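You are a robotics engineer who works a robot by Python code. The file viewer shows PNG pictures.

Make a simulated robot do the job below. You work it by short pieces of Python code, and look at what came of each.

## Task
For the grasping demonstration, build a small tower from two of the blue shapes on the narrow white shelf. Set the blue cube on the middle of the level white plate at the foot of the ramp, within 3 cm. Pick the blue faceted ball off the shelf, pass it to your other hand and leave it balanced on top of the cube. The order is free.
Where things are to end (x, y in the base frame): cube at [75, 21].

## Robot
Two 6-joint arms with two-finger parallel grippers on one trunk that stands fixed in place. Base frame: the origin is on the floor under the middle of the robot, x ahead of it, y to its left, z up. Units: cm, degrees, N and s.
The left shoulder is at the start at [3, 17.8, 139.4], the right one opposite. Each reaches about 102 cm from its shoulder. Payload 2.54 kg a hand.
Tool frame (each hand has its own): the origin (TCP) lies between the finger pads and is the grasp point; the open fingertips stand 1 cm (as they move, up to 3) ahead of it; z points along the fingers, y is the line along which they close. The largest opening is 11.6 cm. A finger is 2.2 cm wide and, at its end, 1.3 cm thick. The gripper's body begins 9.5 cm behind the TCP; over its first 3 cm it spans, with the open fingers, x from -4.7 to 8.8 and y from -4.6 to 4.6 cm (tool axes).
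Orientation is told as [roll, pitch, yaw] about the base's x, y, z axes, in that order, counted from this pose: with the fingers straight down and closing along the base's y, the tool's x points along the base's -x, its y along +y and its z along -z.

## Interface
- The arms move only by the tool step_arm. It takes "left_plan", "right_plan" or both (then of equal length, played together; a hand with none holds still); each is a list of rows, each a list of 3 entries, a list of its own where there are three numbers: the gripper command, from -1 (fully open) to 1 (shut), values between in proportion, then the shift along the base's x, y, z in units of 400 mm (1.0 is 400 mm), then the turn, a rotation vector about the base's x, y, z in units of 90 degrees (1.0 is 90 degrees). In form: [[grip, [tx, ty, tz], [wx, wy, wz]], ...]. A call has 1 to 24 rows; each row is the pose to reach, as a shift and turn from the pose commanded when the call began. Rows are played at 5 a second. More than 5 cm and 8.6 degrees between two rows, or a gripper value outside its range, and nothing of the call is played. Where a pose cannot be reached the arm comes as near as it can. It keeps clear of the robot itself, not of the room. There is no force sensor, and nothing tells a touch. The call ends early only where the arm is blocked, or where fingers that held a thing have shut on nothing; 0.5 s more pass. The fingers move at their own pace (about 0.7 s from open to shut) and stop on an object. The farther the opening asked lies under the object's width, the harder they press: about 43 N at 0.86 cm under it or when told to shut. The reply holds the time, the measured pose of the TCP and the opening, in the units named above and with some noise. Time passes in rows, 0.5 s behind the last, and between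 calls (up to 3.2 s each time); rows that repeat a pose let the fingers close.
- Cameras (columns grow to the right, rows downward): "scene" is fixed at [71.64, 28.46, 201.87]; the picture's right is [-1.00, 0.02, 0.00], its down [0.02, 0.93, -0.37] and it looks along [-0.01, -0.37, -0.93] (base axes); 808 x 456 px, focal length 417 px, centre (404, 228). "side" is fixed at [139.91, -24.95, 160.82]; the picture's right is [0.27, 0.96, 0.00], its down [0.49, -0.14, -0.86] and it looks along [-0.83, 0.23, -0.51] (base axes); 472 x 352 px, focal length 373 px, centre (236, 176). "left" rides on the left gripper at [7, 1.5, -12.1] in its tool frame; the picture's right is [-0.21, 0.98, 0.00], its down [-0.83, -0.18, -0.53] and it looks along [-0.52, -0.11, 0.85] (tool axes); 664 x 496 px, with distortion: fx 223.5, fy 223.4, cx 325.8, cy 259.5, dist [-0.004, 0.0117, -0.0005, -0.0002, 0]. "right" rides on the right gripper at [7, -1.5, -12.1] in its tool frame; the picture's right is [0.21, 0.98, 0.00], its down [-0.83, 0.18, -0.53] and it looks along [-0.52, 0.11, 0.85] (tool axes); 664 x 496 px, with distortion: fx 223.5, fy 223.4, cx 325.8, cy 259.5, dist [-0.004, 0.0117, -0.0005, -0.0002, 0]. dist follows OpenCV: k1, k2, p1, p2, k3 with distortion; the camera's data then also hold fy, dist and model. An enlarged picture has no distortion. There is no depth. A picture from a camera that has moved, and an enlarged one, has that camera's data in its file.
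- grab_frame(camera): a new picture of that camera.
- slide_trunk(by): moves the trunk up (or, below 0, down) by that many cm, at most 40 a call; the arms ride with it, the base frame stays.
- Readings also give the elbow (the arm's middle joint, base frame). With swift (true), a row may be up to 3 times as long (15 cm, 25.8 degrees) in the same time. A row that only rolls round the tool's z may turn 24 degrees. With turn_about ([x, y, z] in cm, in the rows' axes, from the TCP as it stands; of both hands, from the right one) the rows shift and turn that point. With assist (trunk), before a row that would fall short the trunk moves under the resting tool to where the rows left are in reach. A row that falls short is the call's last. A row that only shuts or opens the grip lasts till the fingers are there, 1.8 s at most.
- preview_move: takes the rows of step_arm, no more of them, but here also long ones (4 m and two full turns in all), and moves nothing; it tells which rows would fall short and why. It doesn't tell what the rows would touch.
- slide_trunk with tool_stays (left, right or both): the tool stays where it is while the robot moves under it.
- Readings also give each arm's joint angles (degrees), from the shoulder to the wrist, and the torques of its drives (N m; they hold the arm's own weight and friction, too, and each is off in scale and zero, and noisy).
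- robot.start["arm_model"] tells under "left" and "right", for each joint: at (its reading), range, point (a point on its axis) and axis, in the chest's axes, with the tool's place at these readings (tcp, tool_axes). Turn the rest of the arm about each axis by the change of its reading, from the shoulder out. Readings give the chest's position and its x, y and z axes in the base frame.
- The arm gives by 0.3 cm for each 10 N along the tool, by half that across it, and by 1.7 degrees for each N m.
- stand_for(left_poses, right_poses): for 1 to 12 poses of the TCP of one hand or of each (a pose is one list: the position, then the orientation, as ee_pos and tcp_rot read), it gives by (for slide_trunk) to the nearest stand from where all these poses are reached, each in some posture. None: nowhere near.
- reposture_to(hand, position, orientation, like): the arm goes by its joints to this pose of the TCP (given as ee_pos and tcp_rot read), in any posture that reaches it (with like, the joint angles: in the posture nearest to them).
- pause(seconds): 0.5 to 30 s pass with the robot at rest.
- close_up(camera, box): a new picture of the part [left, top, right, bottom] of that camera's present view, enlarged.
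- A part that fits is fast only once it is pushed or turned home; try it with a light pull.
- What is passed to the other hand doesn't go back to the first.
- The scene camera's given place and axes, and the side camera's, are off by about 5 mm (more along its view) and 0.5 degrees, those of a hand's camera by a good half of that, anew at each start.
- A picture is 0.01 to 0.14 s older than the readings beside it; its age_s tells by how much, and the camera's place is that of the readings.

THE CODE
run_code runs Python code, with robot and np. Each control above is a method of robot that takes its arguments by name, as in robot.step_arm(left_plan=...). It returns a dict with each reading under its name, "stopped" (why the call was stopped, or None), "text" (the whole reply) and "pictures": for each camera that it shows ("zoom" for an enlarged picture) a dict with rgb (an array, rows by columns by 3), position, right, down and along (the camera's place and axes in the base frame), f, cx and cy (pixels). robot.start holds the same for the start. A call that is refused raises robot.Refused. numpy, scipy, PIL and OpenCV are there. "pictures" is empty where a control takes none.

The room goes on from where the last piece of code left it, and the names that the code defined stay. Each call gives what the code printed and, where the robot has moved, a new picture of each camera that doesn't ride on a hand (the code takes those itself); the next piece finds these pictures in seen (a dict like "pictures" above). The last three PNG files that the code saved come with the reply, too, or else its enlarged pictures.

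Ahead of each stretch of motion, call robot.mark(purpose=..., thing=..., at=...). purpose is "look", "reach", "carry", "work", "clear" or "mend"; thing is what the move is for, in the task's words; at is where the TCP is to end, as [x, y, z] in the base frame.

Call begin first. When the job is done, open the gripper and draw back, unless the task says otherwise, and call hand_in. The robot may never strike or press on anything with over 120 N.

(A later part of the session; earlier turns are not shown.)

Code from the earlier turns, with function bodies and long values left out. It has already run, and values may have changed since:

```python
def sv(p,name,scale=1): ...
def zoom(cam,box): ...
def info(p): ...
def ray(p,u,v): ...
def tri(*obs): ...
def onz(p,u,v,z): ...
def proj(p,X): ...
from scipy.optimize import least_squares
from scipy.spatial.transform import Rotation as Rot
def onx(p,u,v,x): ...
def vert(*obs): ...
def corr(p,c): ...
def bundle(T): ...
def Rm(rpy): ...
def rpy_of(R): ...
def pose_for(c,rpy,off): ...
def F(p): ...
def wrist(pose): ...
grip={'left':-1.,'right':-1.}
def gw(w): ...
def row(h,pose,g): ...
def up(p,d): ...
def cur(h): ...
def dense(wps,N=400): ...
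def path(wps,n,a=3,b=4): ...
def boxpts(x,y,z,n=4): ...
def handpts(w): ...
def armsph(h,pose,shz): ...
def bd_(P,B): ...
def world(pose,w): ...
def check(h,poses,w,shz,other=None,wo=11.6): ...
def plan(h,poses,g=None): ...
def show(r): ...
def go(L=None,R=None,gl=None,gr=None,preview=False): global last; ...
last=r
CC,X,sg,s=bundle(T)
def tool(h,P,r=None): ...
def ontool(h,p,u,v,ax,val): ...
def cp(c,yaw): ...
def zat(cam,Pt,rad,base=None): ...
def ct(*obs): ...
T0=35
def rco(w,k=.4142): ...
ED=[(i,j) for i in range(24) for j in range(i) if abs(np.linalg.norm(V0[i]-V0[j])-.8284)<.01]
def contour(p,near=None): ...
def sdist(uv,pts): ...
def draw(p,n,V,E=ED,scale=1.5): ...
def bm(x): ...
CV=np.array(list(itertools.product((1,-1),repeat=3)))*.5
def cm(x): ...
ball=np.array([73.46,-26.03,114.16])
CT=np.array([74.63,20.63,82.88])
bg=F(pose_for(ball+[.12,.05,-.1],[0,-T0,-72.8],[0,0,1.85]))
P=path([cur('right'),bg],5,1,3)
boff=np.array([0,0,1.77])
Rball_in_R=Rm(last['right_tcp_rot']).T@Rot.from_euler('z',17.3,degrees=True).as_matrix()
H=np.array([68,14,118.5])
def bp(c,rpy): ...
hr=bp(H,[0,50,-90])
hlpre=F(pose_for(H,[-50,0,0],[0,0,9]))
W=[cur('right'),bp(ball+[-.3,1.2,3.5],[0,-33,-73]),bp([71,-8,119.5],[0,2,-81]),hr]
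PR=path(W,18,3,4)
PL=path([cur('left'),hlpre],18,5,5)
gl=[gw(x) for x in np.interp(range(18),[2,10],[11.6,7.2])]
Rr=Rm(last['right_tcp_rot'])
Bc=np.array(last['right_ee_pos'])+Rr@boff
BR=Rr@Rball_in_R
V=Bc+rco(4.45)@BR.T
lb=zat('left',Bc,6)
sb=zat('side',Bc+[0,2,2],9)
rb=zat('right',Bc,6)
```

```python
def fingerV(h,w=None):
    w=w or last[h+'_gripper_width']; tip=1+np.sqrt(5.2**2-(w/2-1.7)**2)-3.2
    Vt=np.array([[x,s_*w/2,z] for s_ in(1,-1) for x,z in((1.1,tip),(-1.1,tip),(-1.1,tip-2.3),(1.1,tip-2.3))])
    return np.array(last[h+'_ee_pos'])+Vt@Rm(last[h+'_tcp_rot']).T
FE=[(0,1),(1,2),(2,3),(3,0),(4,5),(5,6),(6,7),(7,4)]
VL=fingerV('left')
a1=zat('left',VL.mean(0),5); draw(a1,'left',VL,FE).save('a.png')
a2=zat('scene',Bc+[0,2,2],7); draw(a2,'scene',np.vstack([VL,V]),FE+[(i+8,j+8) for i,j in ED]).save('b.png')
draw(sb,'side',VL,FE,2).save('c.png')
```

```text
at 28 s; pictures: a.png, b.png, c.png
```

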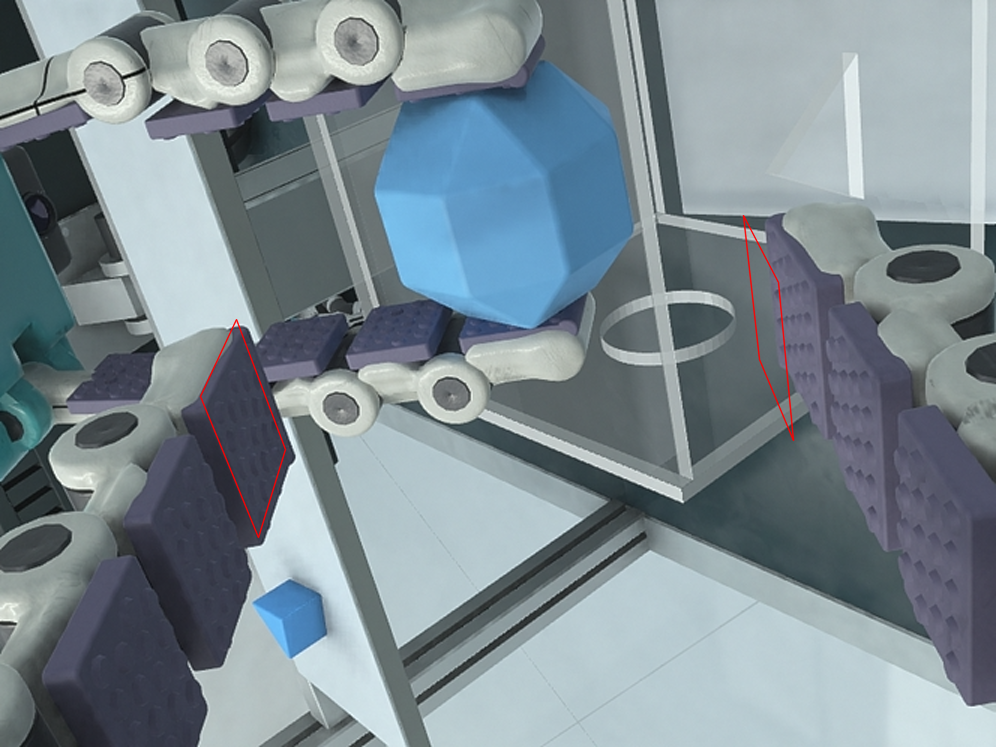

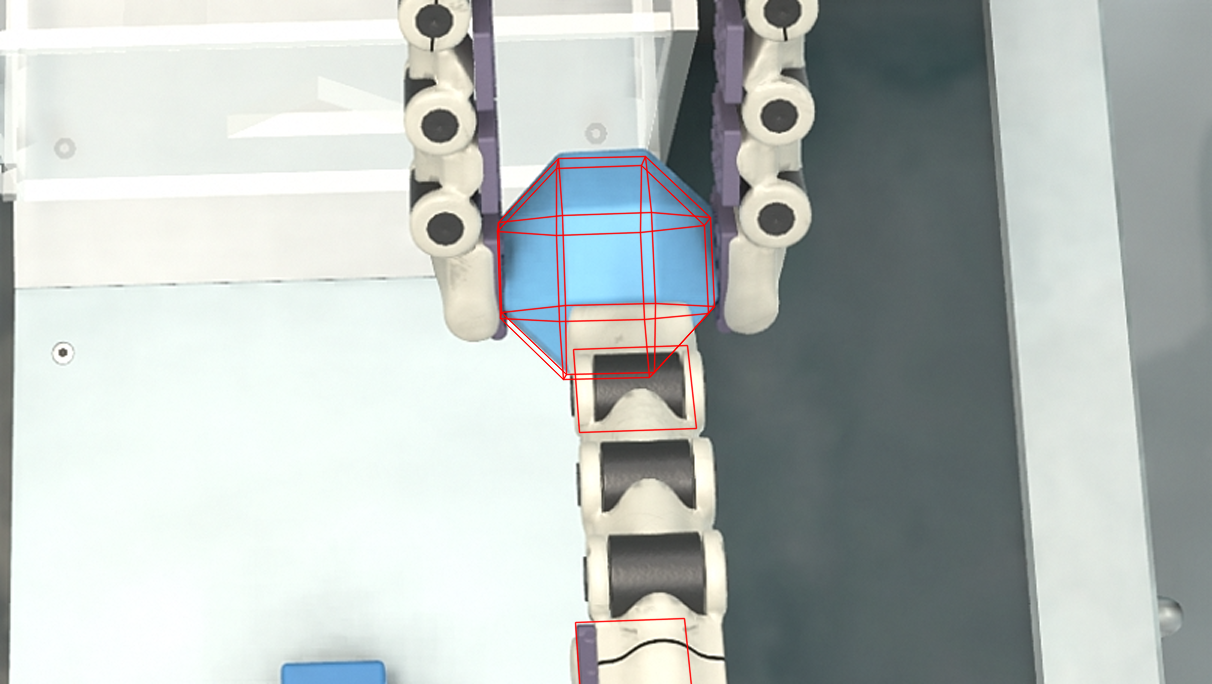

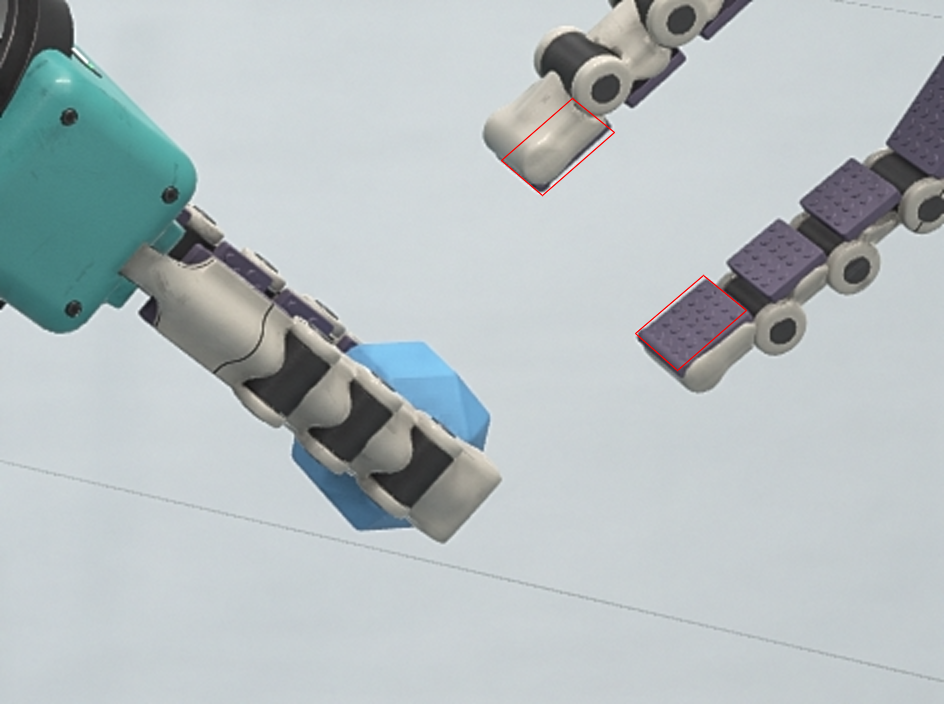

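```python
d=Rm(last['left_tcp_rot'])@np.array([-.1,-.13,9.15-1.85])
c=cur('left'); hl=F(np.array(c[:3])+d)+c[3:]
robot.mark(purpose='reach',thing='blue faceted ball',at=hl[:3])
P=path([c,hl],6,2,3)
r=go(P,None)
Rr=Rm(last['right_tcp_rot']); Bc=np.array(last['right_ee_pos'])+Rr@boff; BR=Rr@Rball_in_R
V=Bc+rco(4.45)@BR.T
print(Bc,tool('left',Bc)); print((Rm(last['left_tcp_rot']).T@BR).round(3))
lb=zat('left',Bc,5); draw(lb,'left',np.vstack([fingerV('left'),V]),FE+[(i+8,j+8) for i,j in ED]).save('a.png')
sb=zat('side',Bc+[0,1,1],7); sv(sb,'b.png',2)
```

```text
max row load 0.42
preview: every row is in reach
stopped None
clock 29.4
left_ee_pos [67.82, 15.28, 119.78]
left_tcp_rot [-50.0, 0.1, 0.3]
left_gripper_width 7.15
left_joint angles [14.0, 44.4, 0.0, 105.5, 49.2, 100.4, -9.1]
left_joint torques [-0.54, -27.56, -0.04, -11.38, 1.18, 0.27, -0.08]
right_ee_pos [67.89, 12.65, 119.77]
right_tcp_rot [0.0, 49.6, -90.0]
right_gripper_width 4.49
right_joint angles [-10.2, 42.9, 0.0, 106.3, 49.2, 82.1, 96.5]
right_joint torques [-0.72, -32.21, -0.28, -10.21, 2.04, -0.1, -0.14]
chest position [0.45, 0.07, 119.17]
[ 67.89        13.9979228  118.62282778] [-0.07  0.06  1.73]
[[-1.     0.002  0.007]
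 [-0.006 -0.705 -0.71 ]
 [ 0.003 -0.71   0.705]]
at 29 s; pictures: scene, side, a.png, b.png
```

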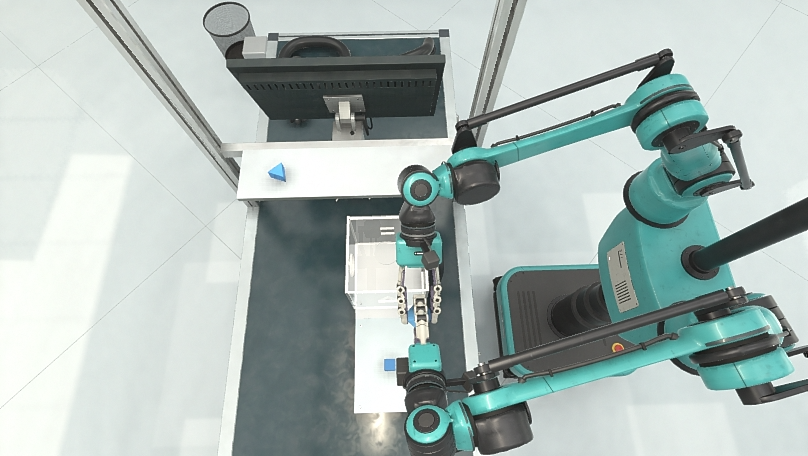

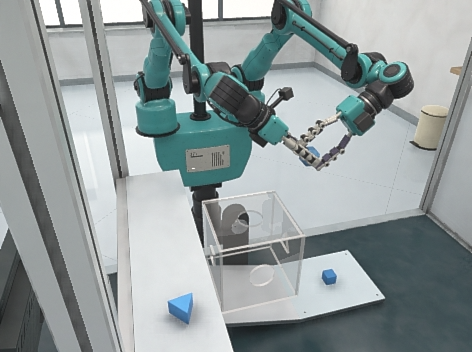

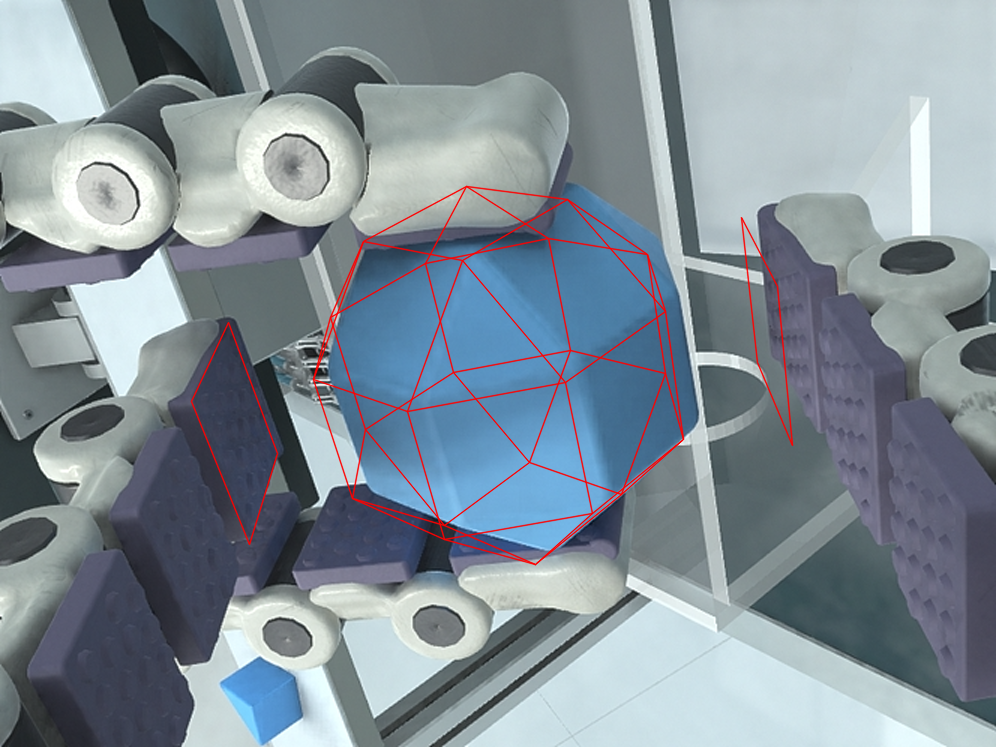

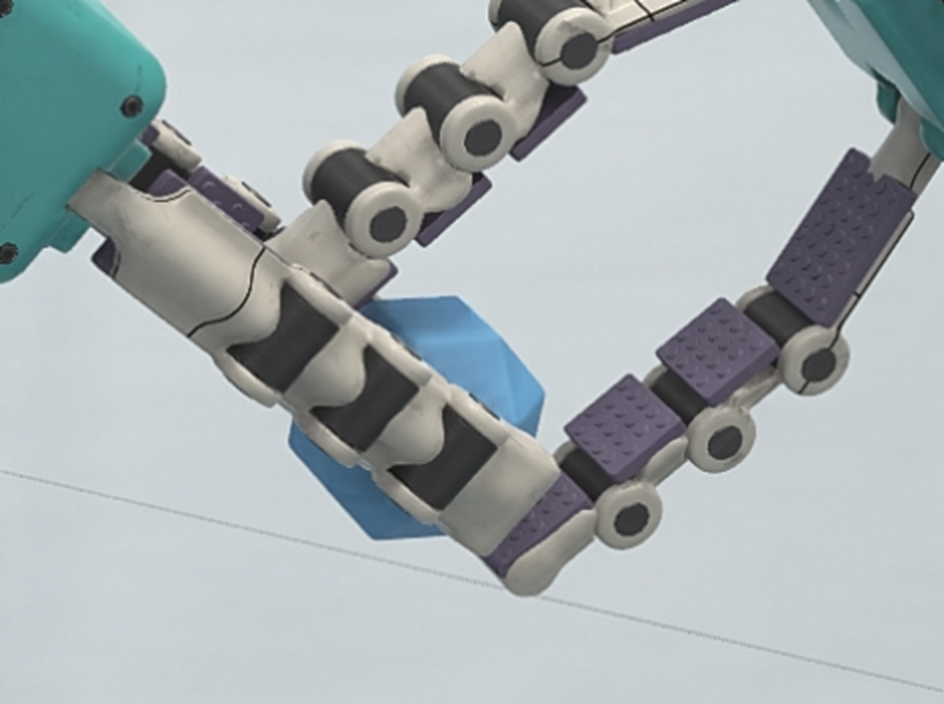

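```python
r=go([hl],None,gw(3.3))
if 4.2<r['left_gripper_width']<4.7:
    c=cur('right'); hrb=F(np.array(c[:3])-Rm(c[3:])[:,2]*12)+c[3:]
    robot.mark(purpose='clear',thing='blue faceted ball',at=hrb[:3])
    P=[c]+path([c,hrb],6,2,3)
    check('right',P,7.5,119.2,[hl],4.5)
    r=go(None,P,None,gw(7.5))
lb=zat('left',Bc,4); sv(lb,'a.png',1.5)
sb=zat('side',Bc,4); sv(sb,'b.png',2)
rb=zat('right',Bc,4); sv(rb,'c.png',1.5)
```

```text
preview: every row is in reach
stopped None
clock 30.2
left_ee_pos [67.77, 15.33, 119.78]
left_tcp_rot [-50.0, 0.2, 0.3]
left_gripper_width 4.5
left_joint angles [14.1, 44.3, 0.0, 105.5, 49.2, 100.4, -9.0]
left_joint torques [-0.3, -27.33, -0.15, -11.82, 1.54, 0.36, -0.17]
right_ee_pos [67.89, 12.63, 119.79]
right_tcp_rot [0.0, 49.6, -90.0]
right_gripper_width 4.49
right_joint angles [-10.2, 42.9, 0.0, 106.3, 49.2, 82.1, 96.5]
right_joint torques [-1.06, -31.24, 0.21, -9.71, 2.12, -0.14, -0.12]
chest position [0.45, 0.08, 119.17]
max row load 0.69
right {'post': (11.0, 6), 'post_arm': (6.8, 6), 'box': (10.9, 1), 'other': (2.5, 2)} D 60.0 j2 44.3
preview: every row is in reach
stopped None
clock 32.5
left_ee_pos [67.79, 15.28, 119.79]
left_tcp_rot [-50.2, 0.1, 0.3]
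left_gripper_width 4.5
left_joint angles [14.1, 44.4, 0.0, 105.5, 49.2, 100.4, -9.0]
left_joint torques [0.01, -27.86, 0.5, -11.39, 1.29, 0.3, -0.08]
right_ee_pos [67.91, 3.3, 127.41]
right_tcp_rot [-0.1, 49.6, -90.0]
right_gripper_width 7.57
right_joint angles [-2.1, 38.5, 0.0, 95.8, 49.6, 88.2, 91.2]
right_joint torques [-0.52, -30.06, 0.55, -10.43, 1.98, 0.13, -0.13]
chest position [0.46, -0.02, 119.24]
at 33 s; pictures: scene, side, a.png, b.png, c.png
```

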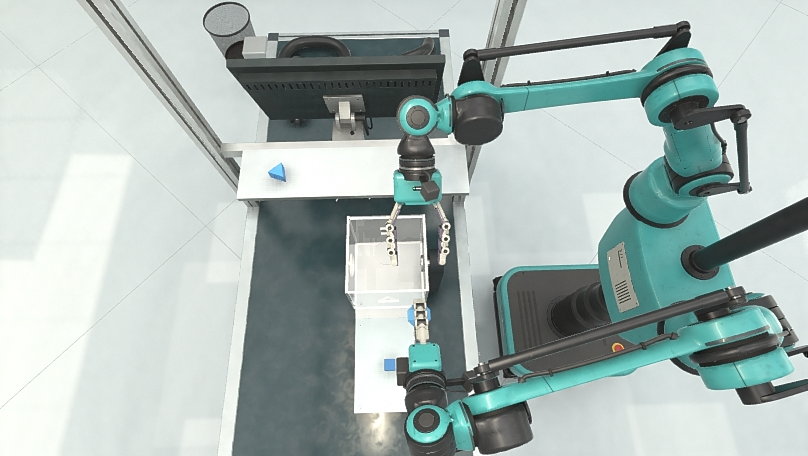

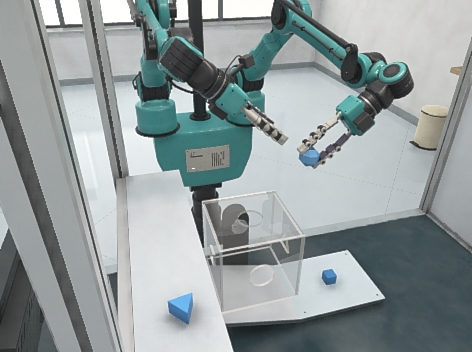

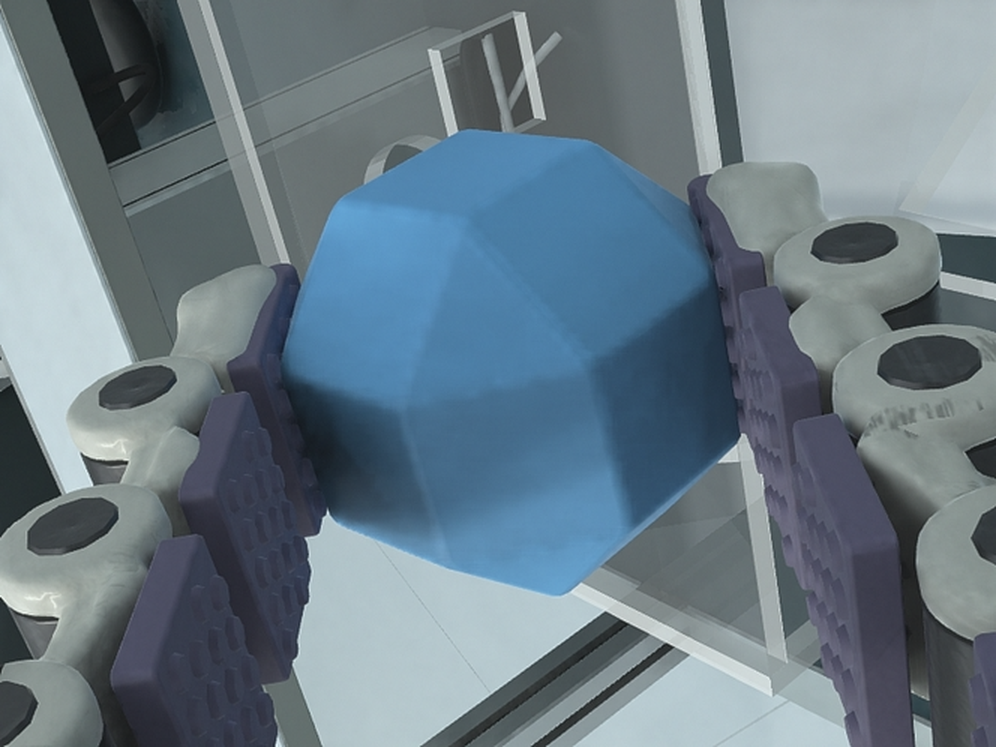

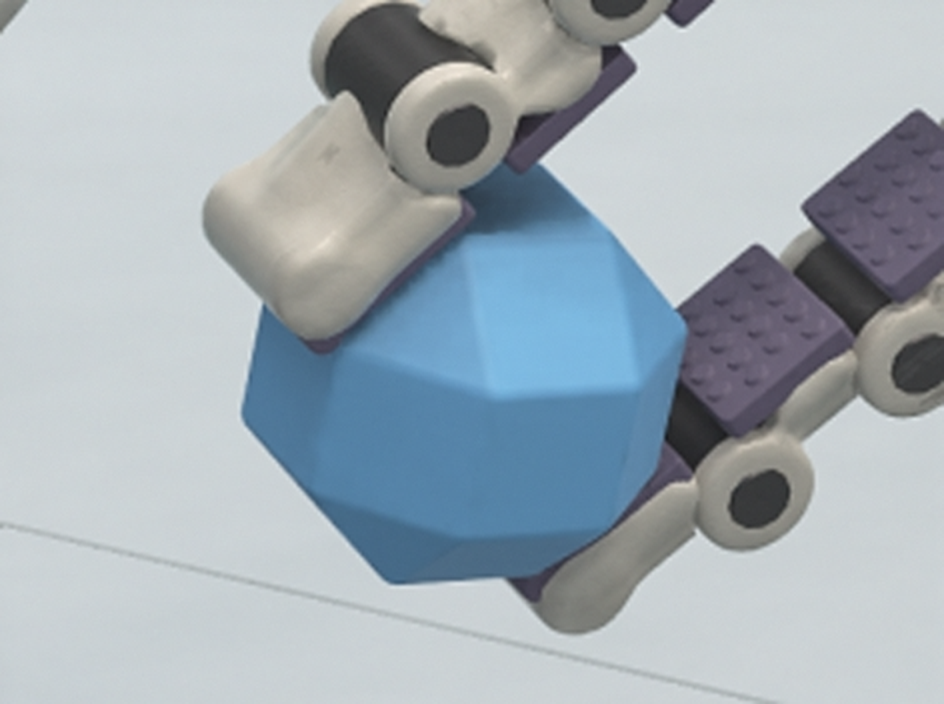

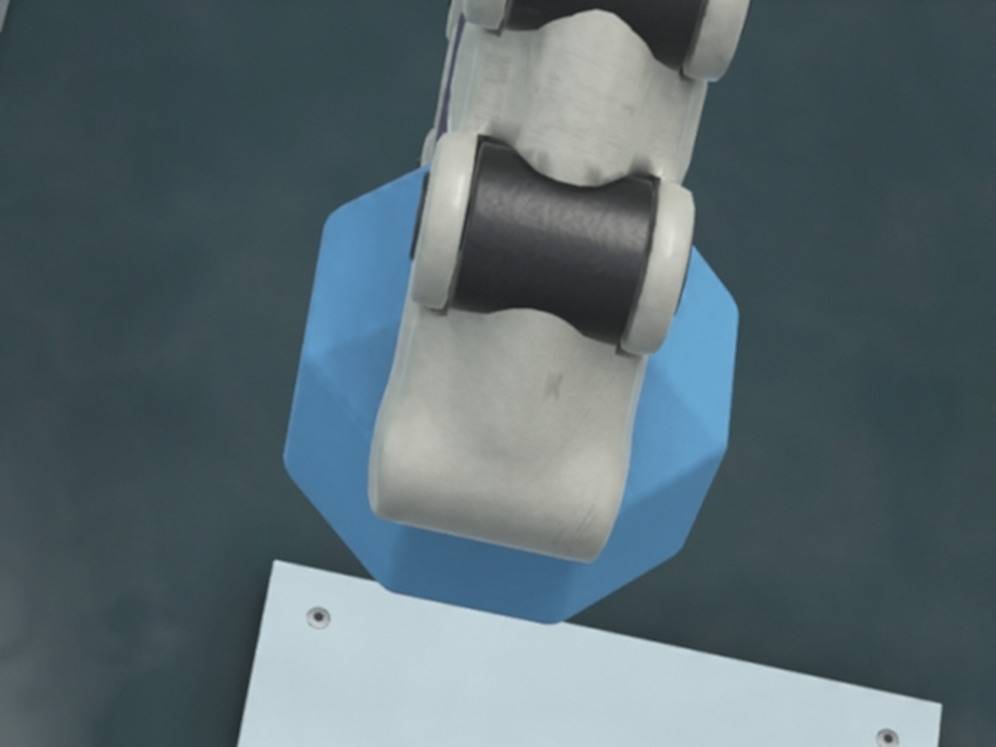

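```python
Rl=Rm(last['left_tcp_rot']); pL=np.array(last['left_ee_pos'])
Rb0=Rot.from_euler('x',45,degrees=True).as_matrix()
def bl(x,pL=None,Rl=None):
    if pL is None: Rl=Rm(last['left_tcp_rot']); pL=np.array(last['left_ee_pos'])
    return pL+(x[:3]+rco(4.46)@(Rot.from_rotvec(x[3:6],degrees=True).as_matrix()@Rb0).T)@Rl.T
pts=np.array([(461,128),(592,139),(334,202),(470,217),(591,362),(402,409),(280,364),(568,598),(441,570),(632,537),(741,435),(328,516)])/1.5
pts2=np.array([(241,415),(391,585),(689,323),(615,236),(468,238),(491,394),(639,386),(328,363),(307,493),(462,537)])/2
pts3=np.array([(327,213),(283,463),(388,592),(556,626),(685,547),(728,446),(740,309)])/1.5
def near(uv,pts): 
    D=pts[:,None]-uv[None]; i=np.linalg.norm(D,axis=2).argmin(1); return D[np.arange(len(pts)),i].ravel()
x0=np.r_[0,0,1.85,0,0,0,12,-8]
def rs(x): return np.r_[near(proj(corr(lb,CC['left']),bl(x))+x[6:],pts),near(proj(corr(sb,CC['side']),bl(x)),pts2),near(proj(corr(rb,CC['right']),bl(x)),pts3)]
f=least_squares(rs,x0,loss='soft_l1'); print(f.x.round(2),np.abs(f.fun).mean())
loff=np.array([0,0,1.85]); BT=CT+[0,0,1.49+2.24]
def lp_(c,rpy): return F(pose_for(c,rpy,loff))
W=[cur('left'),lp_([71.8,19,109],[-24,0,0]),lp_(BT+[0,0,9],[-1,0,0]),lp_(BT+[0,0,1.8],[0,0,0])]
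P=path(W,14,3,5); check('left',P,4.5,119.2,[cur('right')],7.5); print(np.round(P,1)); go(P,None,preview=True)
```

```text
[ -0.16   0.04   1.84   0.42  -0.15  -0.65   8.32 -11.39] 3.0317486390739354
max row load 0.75
left {'box': (8.4, 4), 'box_arm': (8.7, 13), 'table': (5.9, 13), 'other': (7.7, 0)} D 61.8 j2 70.6
[[ 68.3  15.5 119.4 -48.9   0.    0. ]
 [ 68.8  16.2 118.6 -45.7   0.    0. ]
 [ 69.5  17.4 117.  -40.3   0.    0. ]
 [ 70.5  18.6 114.7 -33.8   0.    0. ]
 [ 71.4  19.5 112.1 -27.3   0.    0. ]
 [ 72.2  19.9 109.3 -20.8   0.    0. ]
 [ 73.   20.2 106.5 -14.3   0.    0. ]
 [ 73.9  20.5 103.4  -7.9   0.    0. ]
 [ 74.5  20.6  99.7  -2.5   0.    0. ]
 [ 74.6  20.7  96.3  -0.7   0.    0. ]
 [ 74.6  20.7  93.7  -0.3   0.    0. ]
 [ 74.6  20.6  91.8  -0.1   0.    0. ]
 [ 74.6  20.6  90.6  -0.    0.    0. ]
 [ 74.6  20.6  90.3   0.    0.    0. ]]
preview: every row is in reach
at 33 s; pictures: scene, side
```

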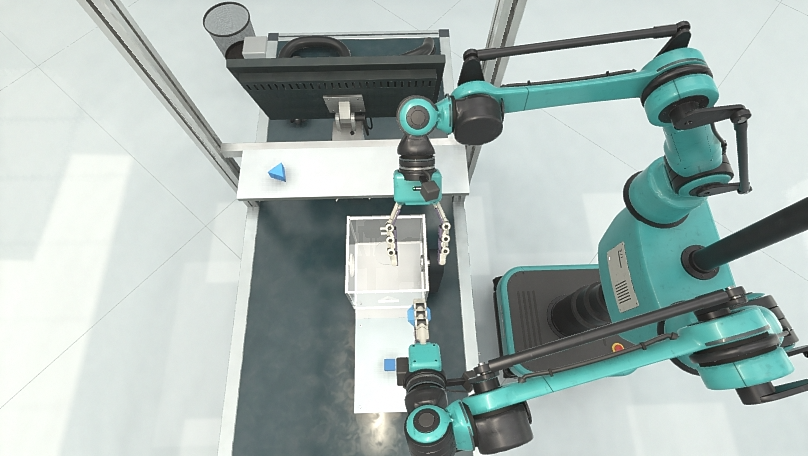

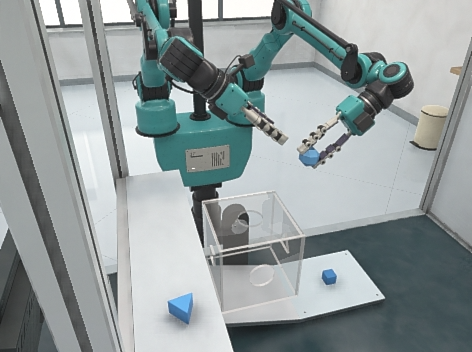

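```python
fb=f.x.copy()
robot.mark(purpose='carry',thing='blue faceted ball',at=lp_(BT,[0,0,0])[:3])
P=path(W,15,3,5)
r=go(P,None)
M=CT+[0,0,3.5]
sb=zat('side',M,6); sv(sb,'a.png',2)
rb=zat('right',M,6); sv(rb,'b.png',1.5)
lb=zat('left',M,6); sv(lb,'c.png',1.5)
```

```text
max row load 0.69
preview: every row is in reach
stopped None
clock 36.1
left_ee_pos [74.44, 20.58, 90.19]
left_tcp_rot [0.0, 0.0, 0.1]
left_gripper_width 4.5
left_joint angles [2.2, 68.9, 0.0, 121.0, 0.0, 89.6, -2.2]
left_joint torques [-0.43, -32.08, 0.19, -10.78, -0.01, 0.18, -0.14]
right_ee_pos [67.92, 3.26, 127.43]
right_tcp_rot [-0.1, 49.6, -90.1]
right_gripper_width 7.57
right_joint angles [-2.1, 38.4, 0.0, 95.8, 49.6, 88.3, 91.2]
right_joint torques [-0.97, -29.77, 0.52, -9.9, 1.94, 0.03, -0.16]
chest position [0.51, -0.04, 119.24]
at 36 s; pictures: scene, side, a.png, b.png, c.png
```

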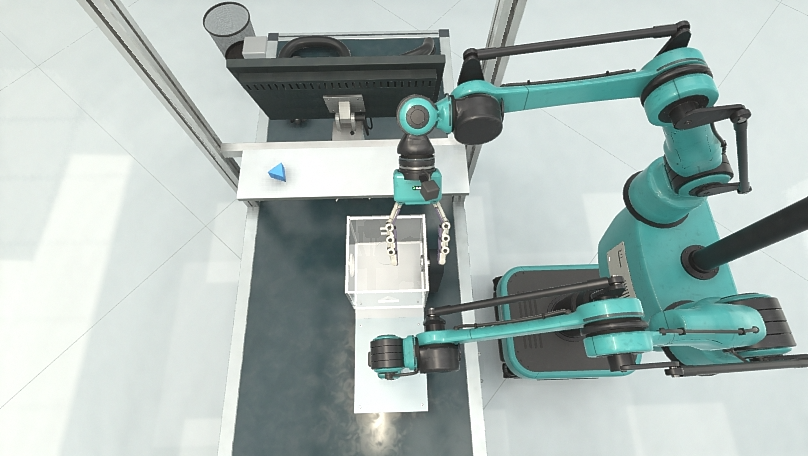

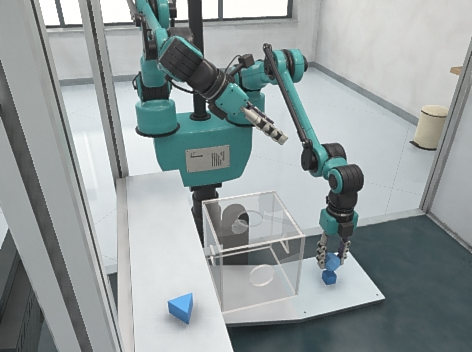

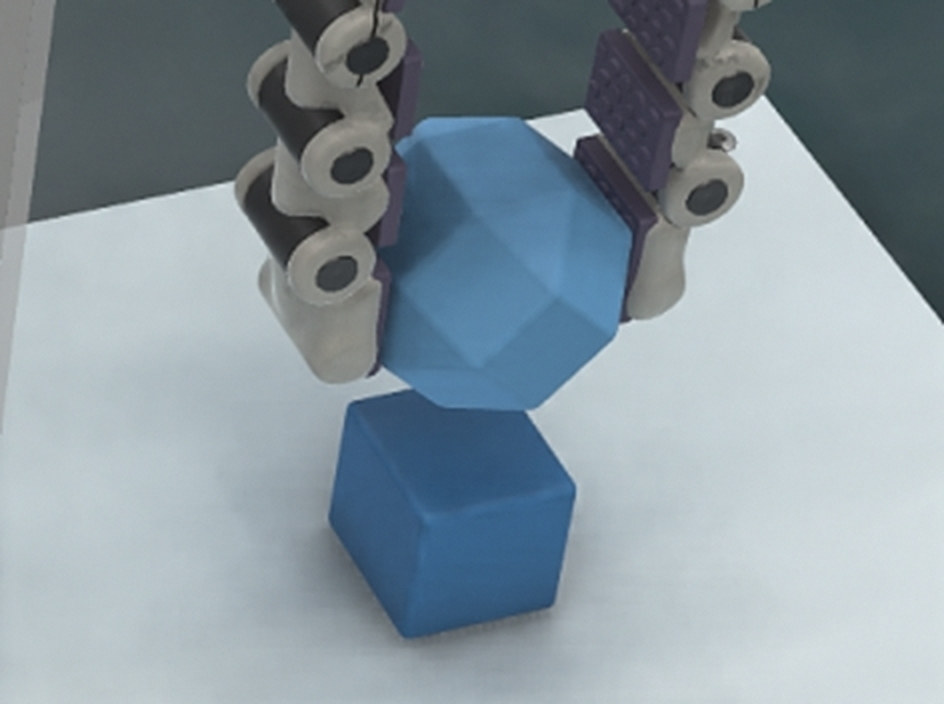

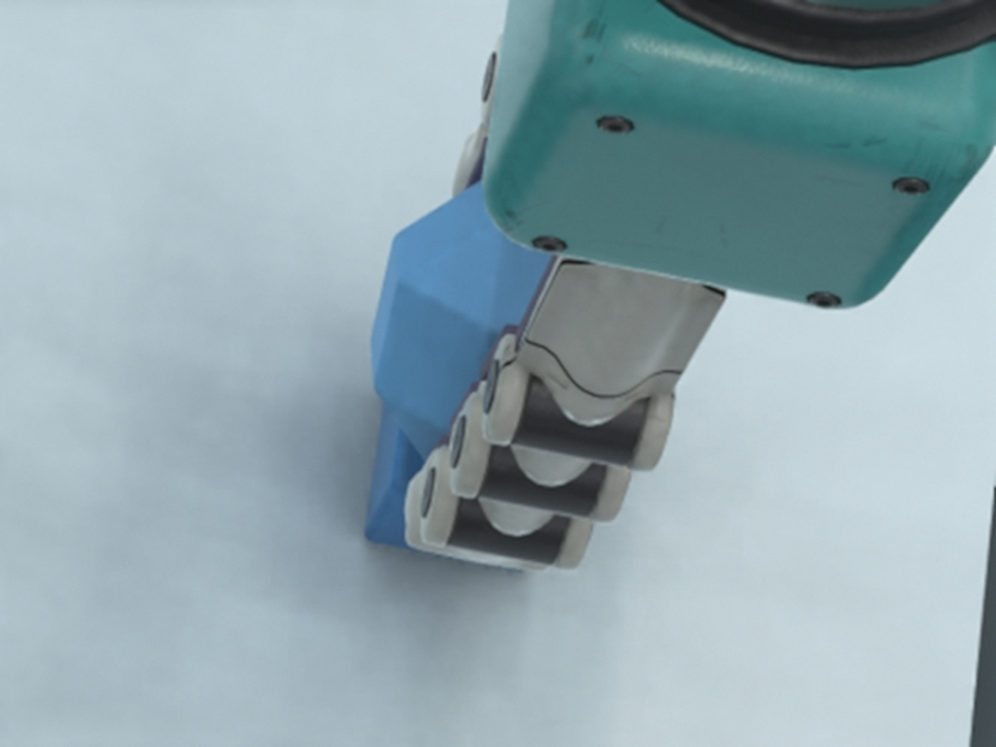

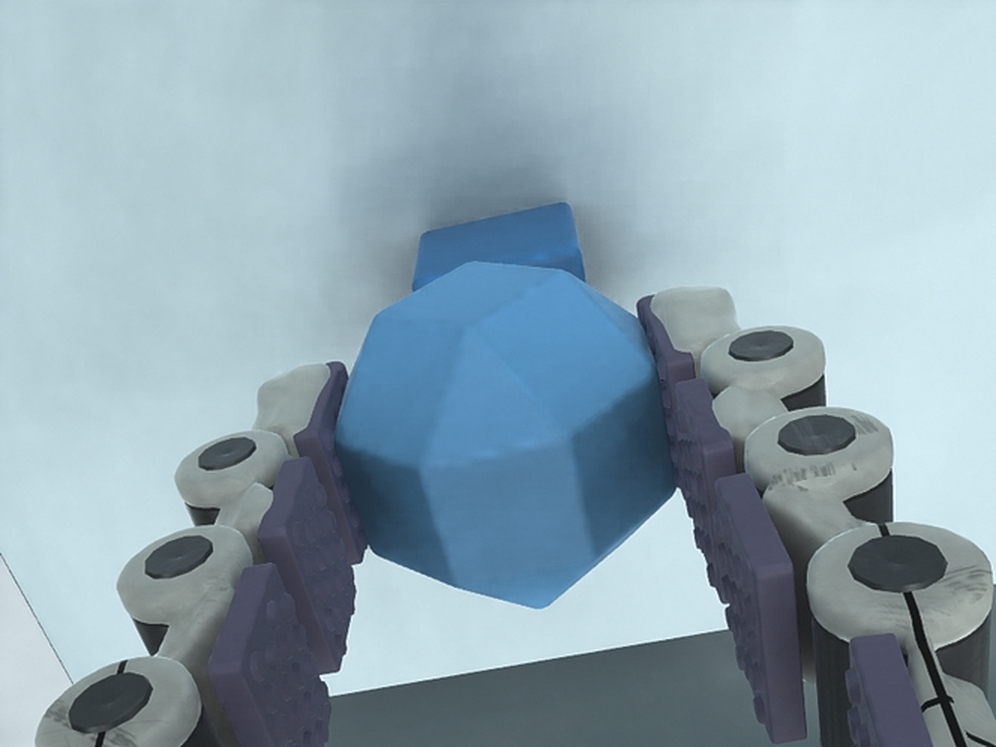

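```python
vb={'side':(sb,np.array([(424,119),(521,116),(632,234),(617,334),(532,410),(445,407),(484,368),(553,298),(479,224),(408,294),(569,214)])/2),
    'right':(rb,np.array([(394,235),(371,338),(376,392),(398,283)])/1.5),
    'left':(lb,np.array([(470,260),(565,269),(376,316),(335,436),(542,610),(678,488),(369,549),(421,467),(567,432)])/1.5)}
vc={'side':(sb,np.array([(348,402),(328,519),(405,640),(553,605),(578,485),(426,519)])/2),
    'right':(rb,np.array([(364,541),(376,489)])/1.5),
    'left':(lb,np.array([(420,232),(570,200),(584,253)])/1.5)}
Rl=Rm(last['left_tcp_rot']); Bc=np.array(last['left_ee_pos'])+Rl@loff
def rs(x):
    Vb=x[:3]+rco(4.46)@(Rot.from_rotvec(x[3:6],degrees=True).as_matrix()@Rl@Rb0).T; Vc=x[6:9]+CV*2.93
    r=[(x[6:9]-CT)*10,x[9:]*10]
    for i,n in enumerate(vb):
        p=corr(vb[n][0],CC[n]+np.r_[x[9+2*i:11+2*i],0,0,0,0])
        r+=[near(proj(p,Vb),vb[n][1]),near(proj(p,Vc),vc[n][1])]
    return np.concatenate(r)
f=least_squares(rs,np.r_[Bc,0,0,0,CT,0,0,0,0,-.15,.1],loss='soft_l1'); print(f.x.round(2),np.abs(f.fun).mean()); print('fk',Bc-CT,'vision',f.x[:3]-f.x[6:9])
```

```text
[74.45 20.62 88.37  0.18 -0.    1.28 74.71 20.69 82.94  0.09  0.03 -0.12
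  0.03 -0.14 -0.18] 1.4221364397040615
fk [-0.19 -0.05  5.46] vision [-0.26098637 -0.07102961  5.42290775]
at 36 s; pictures: none, as the robot has not moved
```

```python
c=cur('left'); q=F(np.array(c[:3])+[.23,.06,-1.7])+c[3:]
robot.mark(purpose='carry',thing='blue faceted ball',at=q[:3])
P=path([c,F(np.array(c[:3])+[.22,.06,-1.0])+c[3:],q],5,1,4)
r=go(P,None)
sb=zat('side',M,6); sv(sb,'a.png',2)
lb=zat('left',M,6); sv(lb,'c.png',1.5)
for i in range(4):
    z=robot.grab_frame(camera='side'); print(z.get('left_joint torques'),z.get('left_ee_pos'))
```

```text
max row load 0.12
preview: every row is in reach
stopped None
clock 37.8
left_ee_pos [74.71, 20.66, 88.59]
left_tcp_rot [0.3, -0.1, 0.0]
left_gripper_width 4.5
left_joint angles [2.2, 71.2, 0.0, 121.7, -0.2, 89.7, -2.2]
left_joint torques [-0.17, -32.13, 0.11, -10.87, -0.1, 0.1, -0.15]
right_ee_pos [68.03, 3.21, 127.54]
right_tcp_rot [-0.1, 49.6, -90.1]
right_gripper_width 7.57
right_joint angles [-2.1, 38.4, 0.0, 95.8, 49.6, 88.3, 91.2]
right_joint torques [-1.09, -30.55, 0.07, -10.15, 1.89, 0.0, -0.17]
chest position [0.5, -0.06, 119.24]
None None
None None
None None
None None
at 38 s; pictures: scene, side, a.png, c.png
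```

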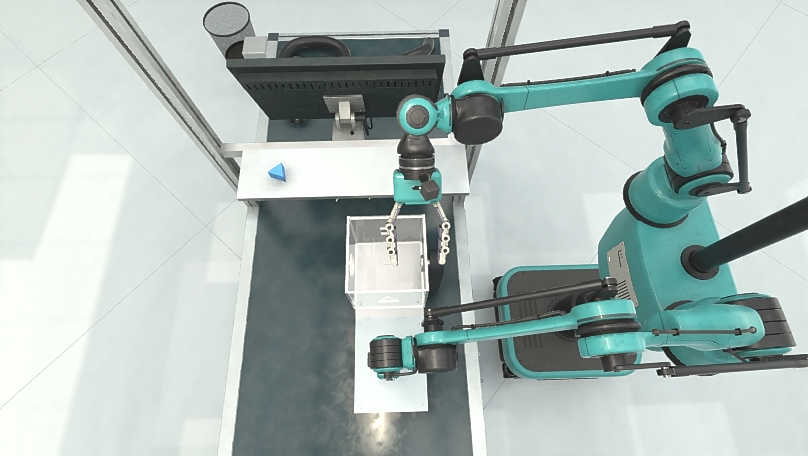

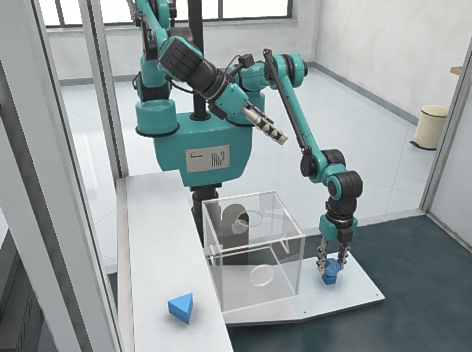

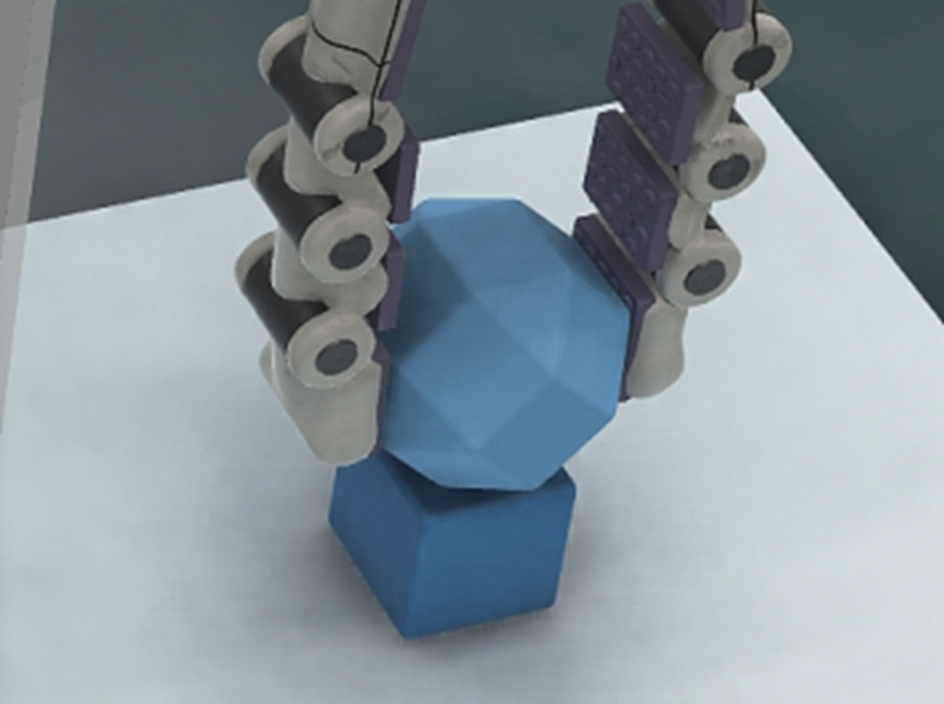

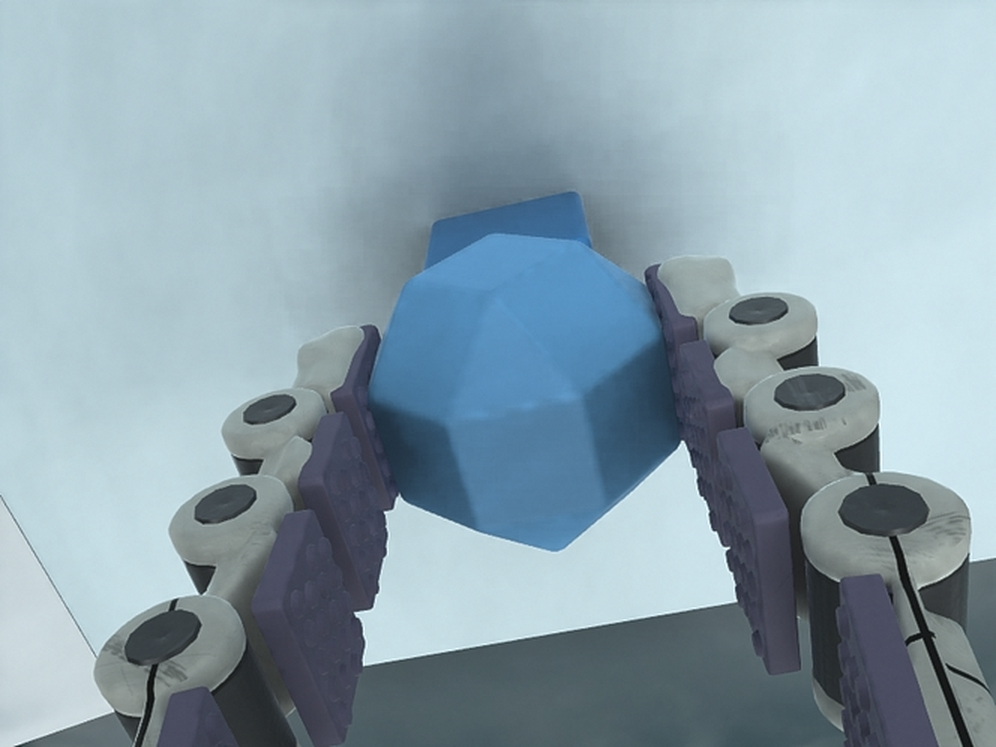

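```python
q=up(cur('left'),-.15)
robot.mark(purpose='carry',thing='blue faceted ball',at=q[:3])
r=go([q],None)
sb2=zat('side',M,6); sv(sb2,'a.png',2)
```

```text
preview: every row is in reach
stopped None
clock 38.3
left_ee_pos [74.7, 20.71, 88.48]
left_tcp_rot [0.3, -0.1, 0.0]
left_gripper_width 4.5
left_joint angles [2.2, 71.3, 0.0, 121.8, -0.2, 89.7, -2.3]
left_joint torques [-0.09, -31.6, 0.05, -10.46, -0.01, 0.1, -0.18]
right_ee_pos [68.03, 3.21, 127.54]
right_tcp_rot [-0.1, 49.6, -90.1]
right_gripper_width 7.57
right_joint angles [-2.1, 38.4, 0.0, 95.8, 49.6, 88.3, 91.2]
right_joint torques [-1.01, -29.93, 0.07, -9.94, 1.99, -0.04, -0.09]
chest position [0.5, -0.06, 119.24]
at 38 s; pictures: scene, side, a.png
```

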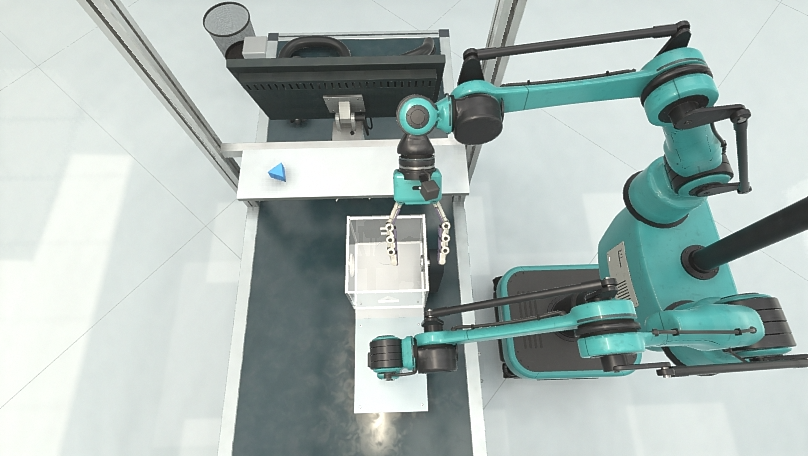

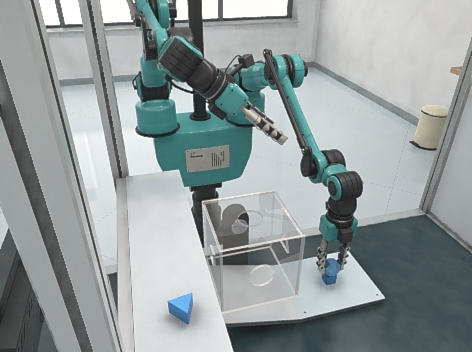

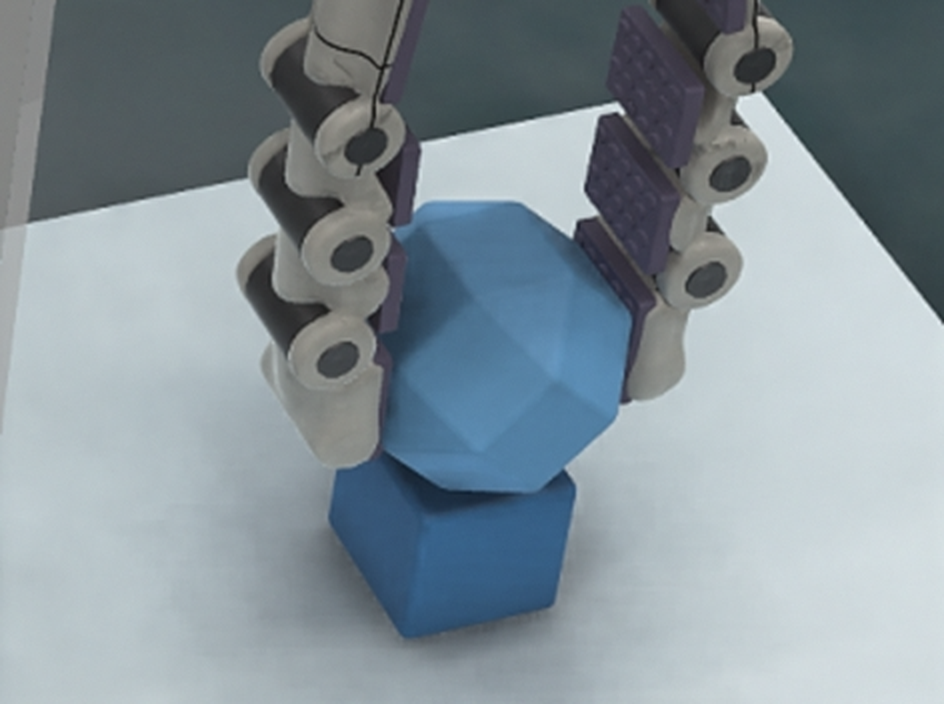

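```python
c=cur('left'); away=[66,25,108,0,0,0]
robot.mark(purpose='clear',thing='blue faceted ball',at=away[:3])
r=go([c,c],None,[gw(5.0),gw(9)])
sb2=zat('side',M,6); sv(sb2,'a.png',2)
lb=zat('left',M,6); sv(lb,'c.png',1.5)
```

```text
preview: every row is in reach
stopped None
clock 39.8
left_ee_pos [74.71, 20.74, 88.44]
left_tcp_rot [0.2, 0.0, 0.0]
left_gripper_width 8.99
left_joint angles [2.3, 71.4, 0.0, 121.7, -0.1, 89.8, -2.3]
left_joint torques [-0.66, -32.12, -0.19, -10.41, -0.2, 0.13, -0.1]
right_ee_pos [68.02, 3.21, 127.54]
right_tcp_rot [-0.1, 49.6, -90.1]
right_gripper_width 7.57
right_joint angles [-2.1, 38.4, 0.0, 95.8, 49.6, 88.3, 91.2]
right_joint torques [-0.67, -30.78, 0.23, -10.0, 1.96, -0.08, -0.15]
chest position [0.5, -0.06, 119.24]
at 40 s; pictures: scene, side, a.png, c.png
```

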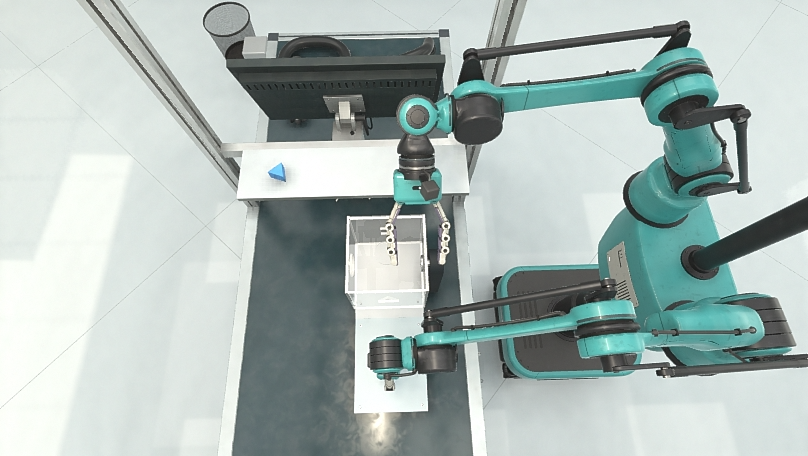

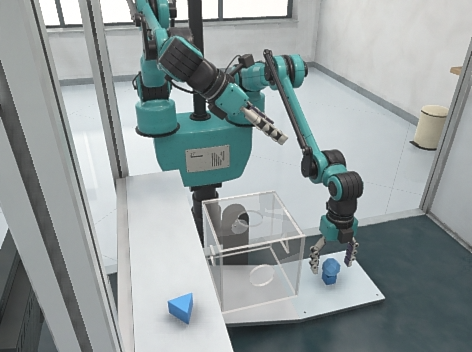

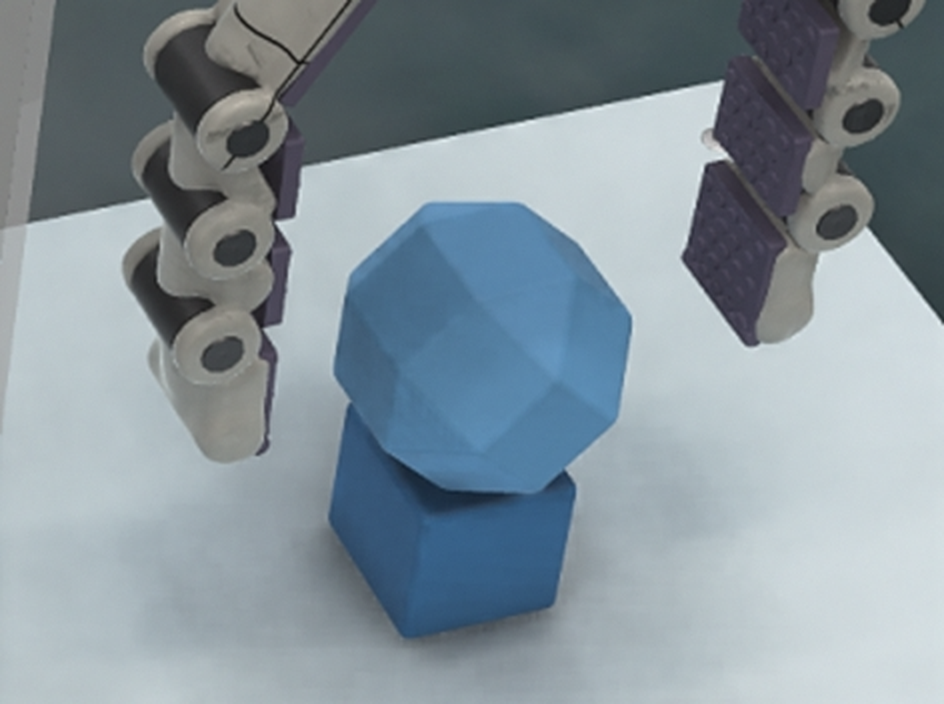

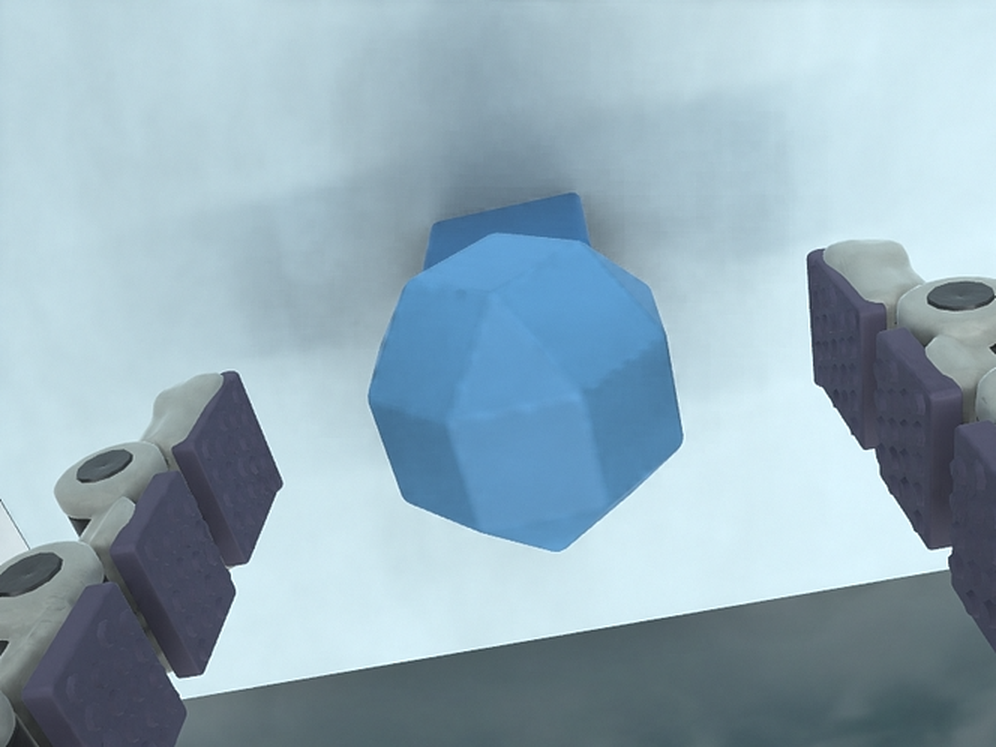

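```python
P=path([c,[74,20.9,96,0,0,0],away],9,3,3); check('left',P,11.6,119.2,[cur('right')],7.6)
r=go(P,None,-1)
sb2=zat('side',M,6); sv(sb2,'a.png',2)
s2=zat('scene',M,16); sv(s2,'b.png',1.2)
s3=zoom('scene',[250,125,420,215]); sv(s3,'c.png')
s4=zat('scene',BT,5); k=contour(s4); print('ball centre',onz(corr(s4,CC['scene']),*(k.min(0)+k.max(0))/2,BT[2]))
```

```text
max row load 0.77
left {'box': (6.1, 0), 'box_arm': (8.3, 0), 'table': (6.6, 0), 'other': (8.8, 3)} D 62.2 j2 72.3
preview: every row is in reach
stopped None
clock 41.9
left_ee_pos [65.81, 25.17, 108.05]
left_tcp_rot [0.2, 0.0, 0.0]
left_gripper_width 11.61
left_joint angles [6.6, 40.5, 0.0, 114.1, -0.1, 89.8, -6.6]
left_joint torques [-0.05, -26.57, 0.33, -11.12, -0.18, 0.18, -0.15]
right_ee_pos [68.04, 3.23, 127.54]
right_tcp_rot [-0.1, 49.6, -90.1]
right_gripper_width 7.57
right_joint angles [-2.1, 38.5, 0.0, 95.7, 49.6, 88.3, 91.3]
right_joint torques [-1.06, -31.16, 0.15, -9.73, 1.93, -0.07, -0.14]
chest position [0.45, -0.04, 119.24]
ball centre [74.62 20.68 86.61]
at 42 s; pictures: scene, side, a.png, b.png, c.png
```

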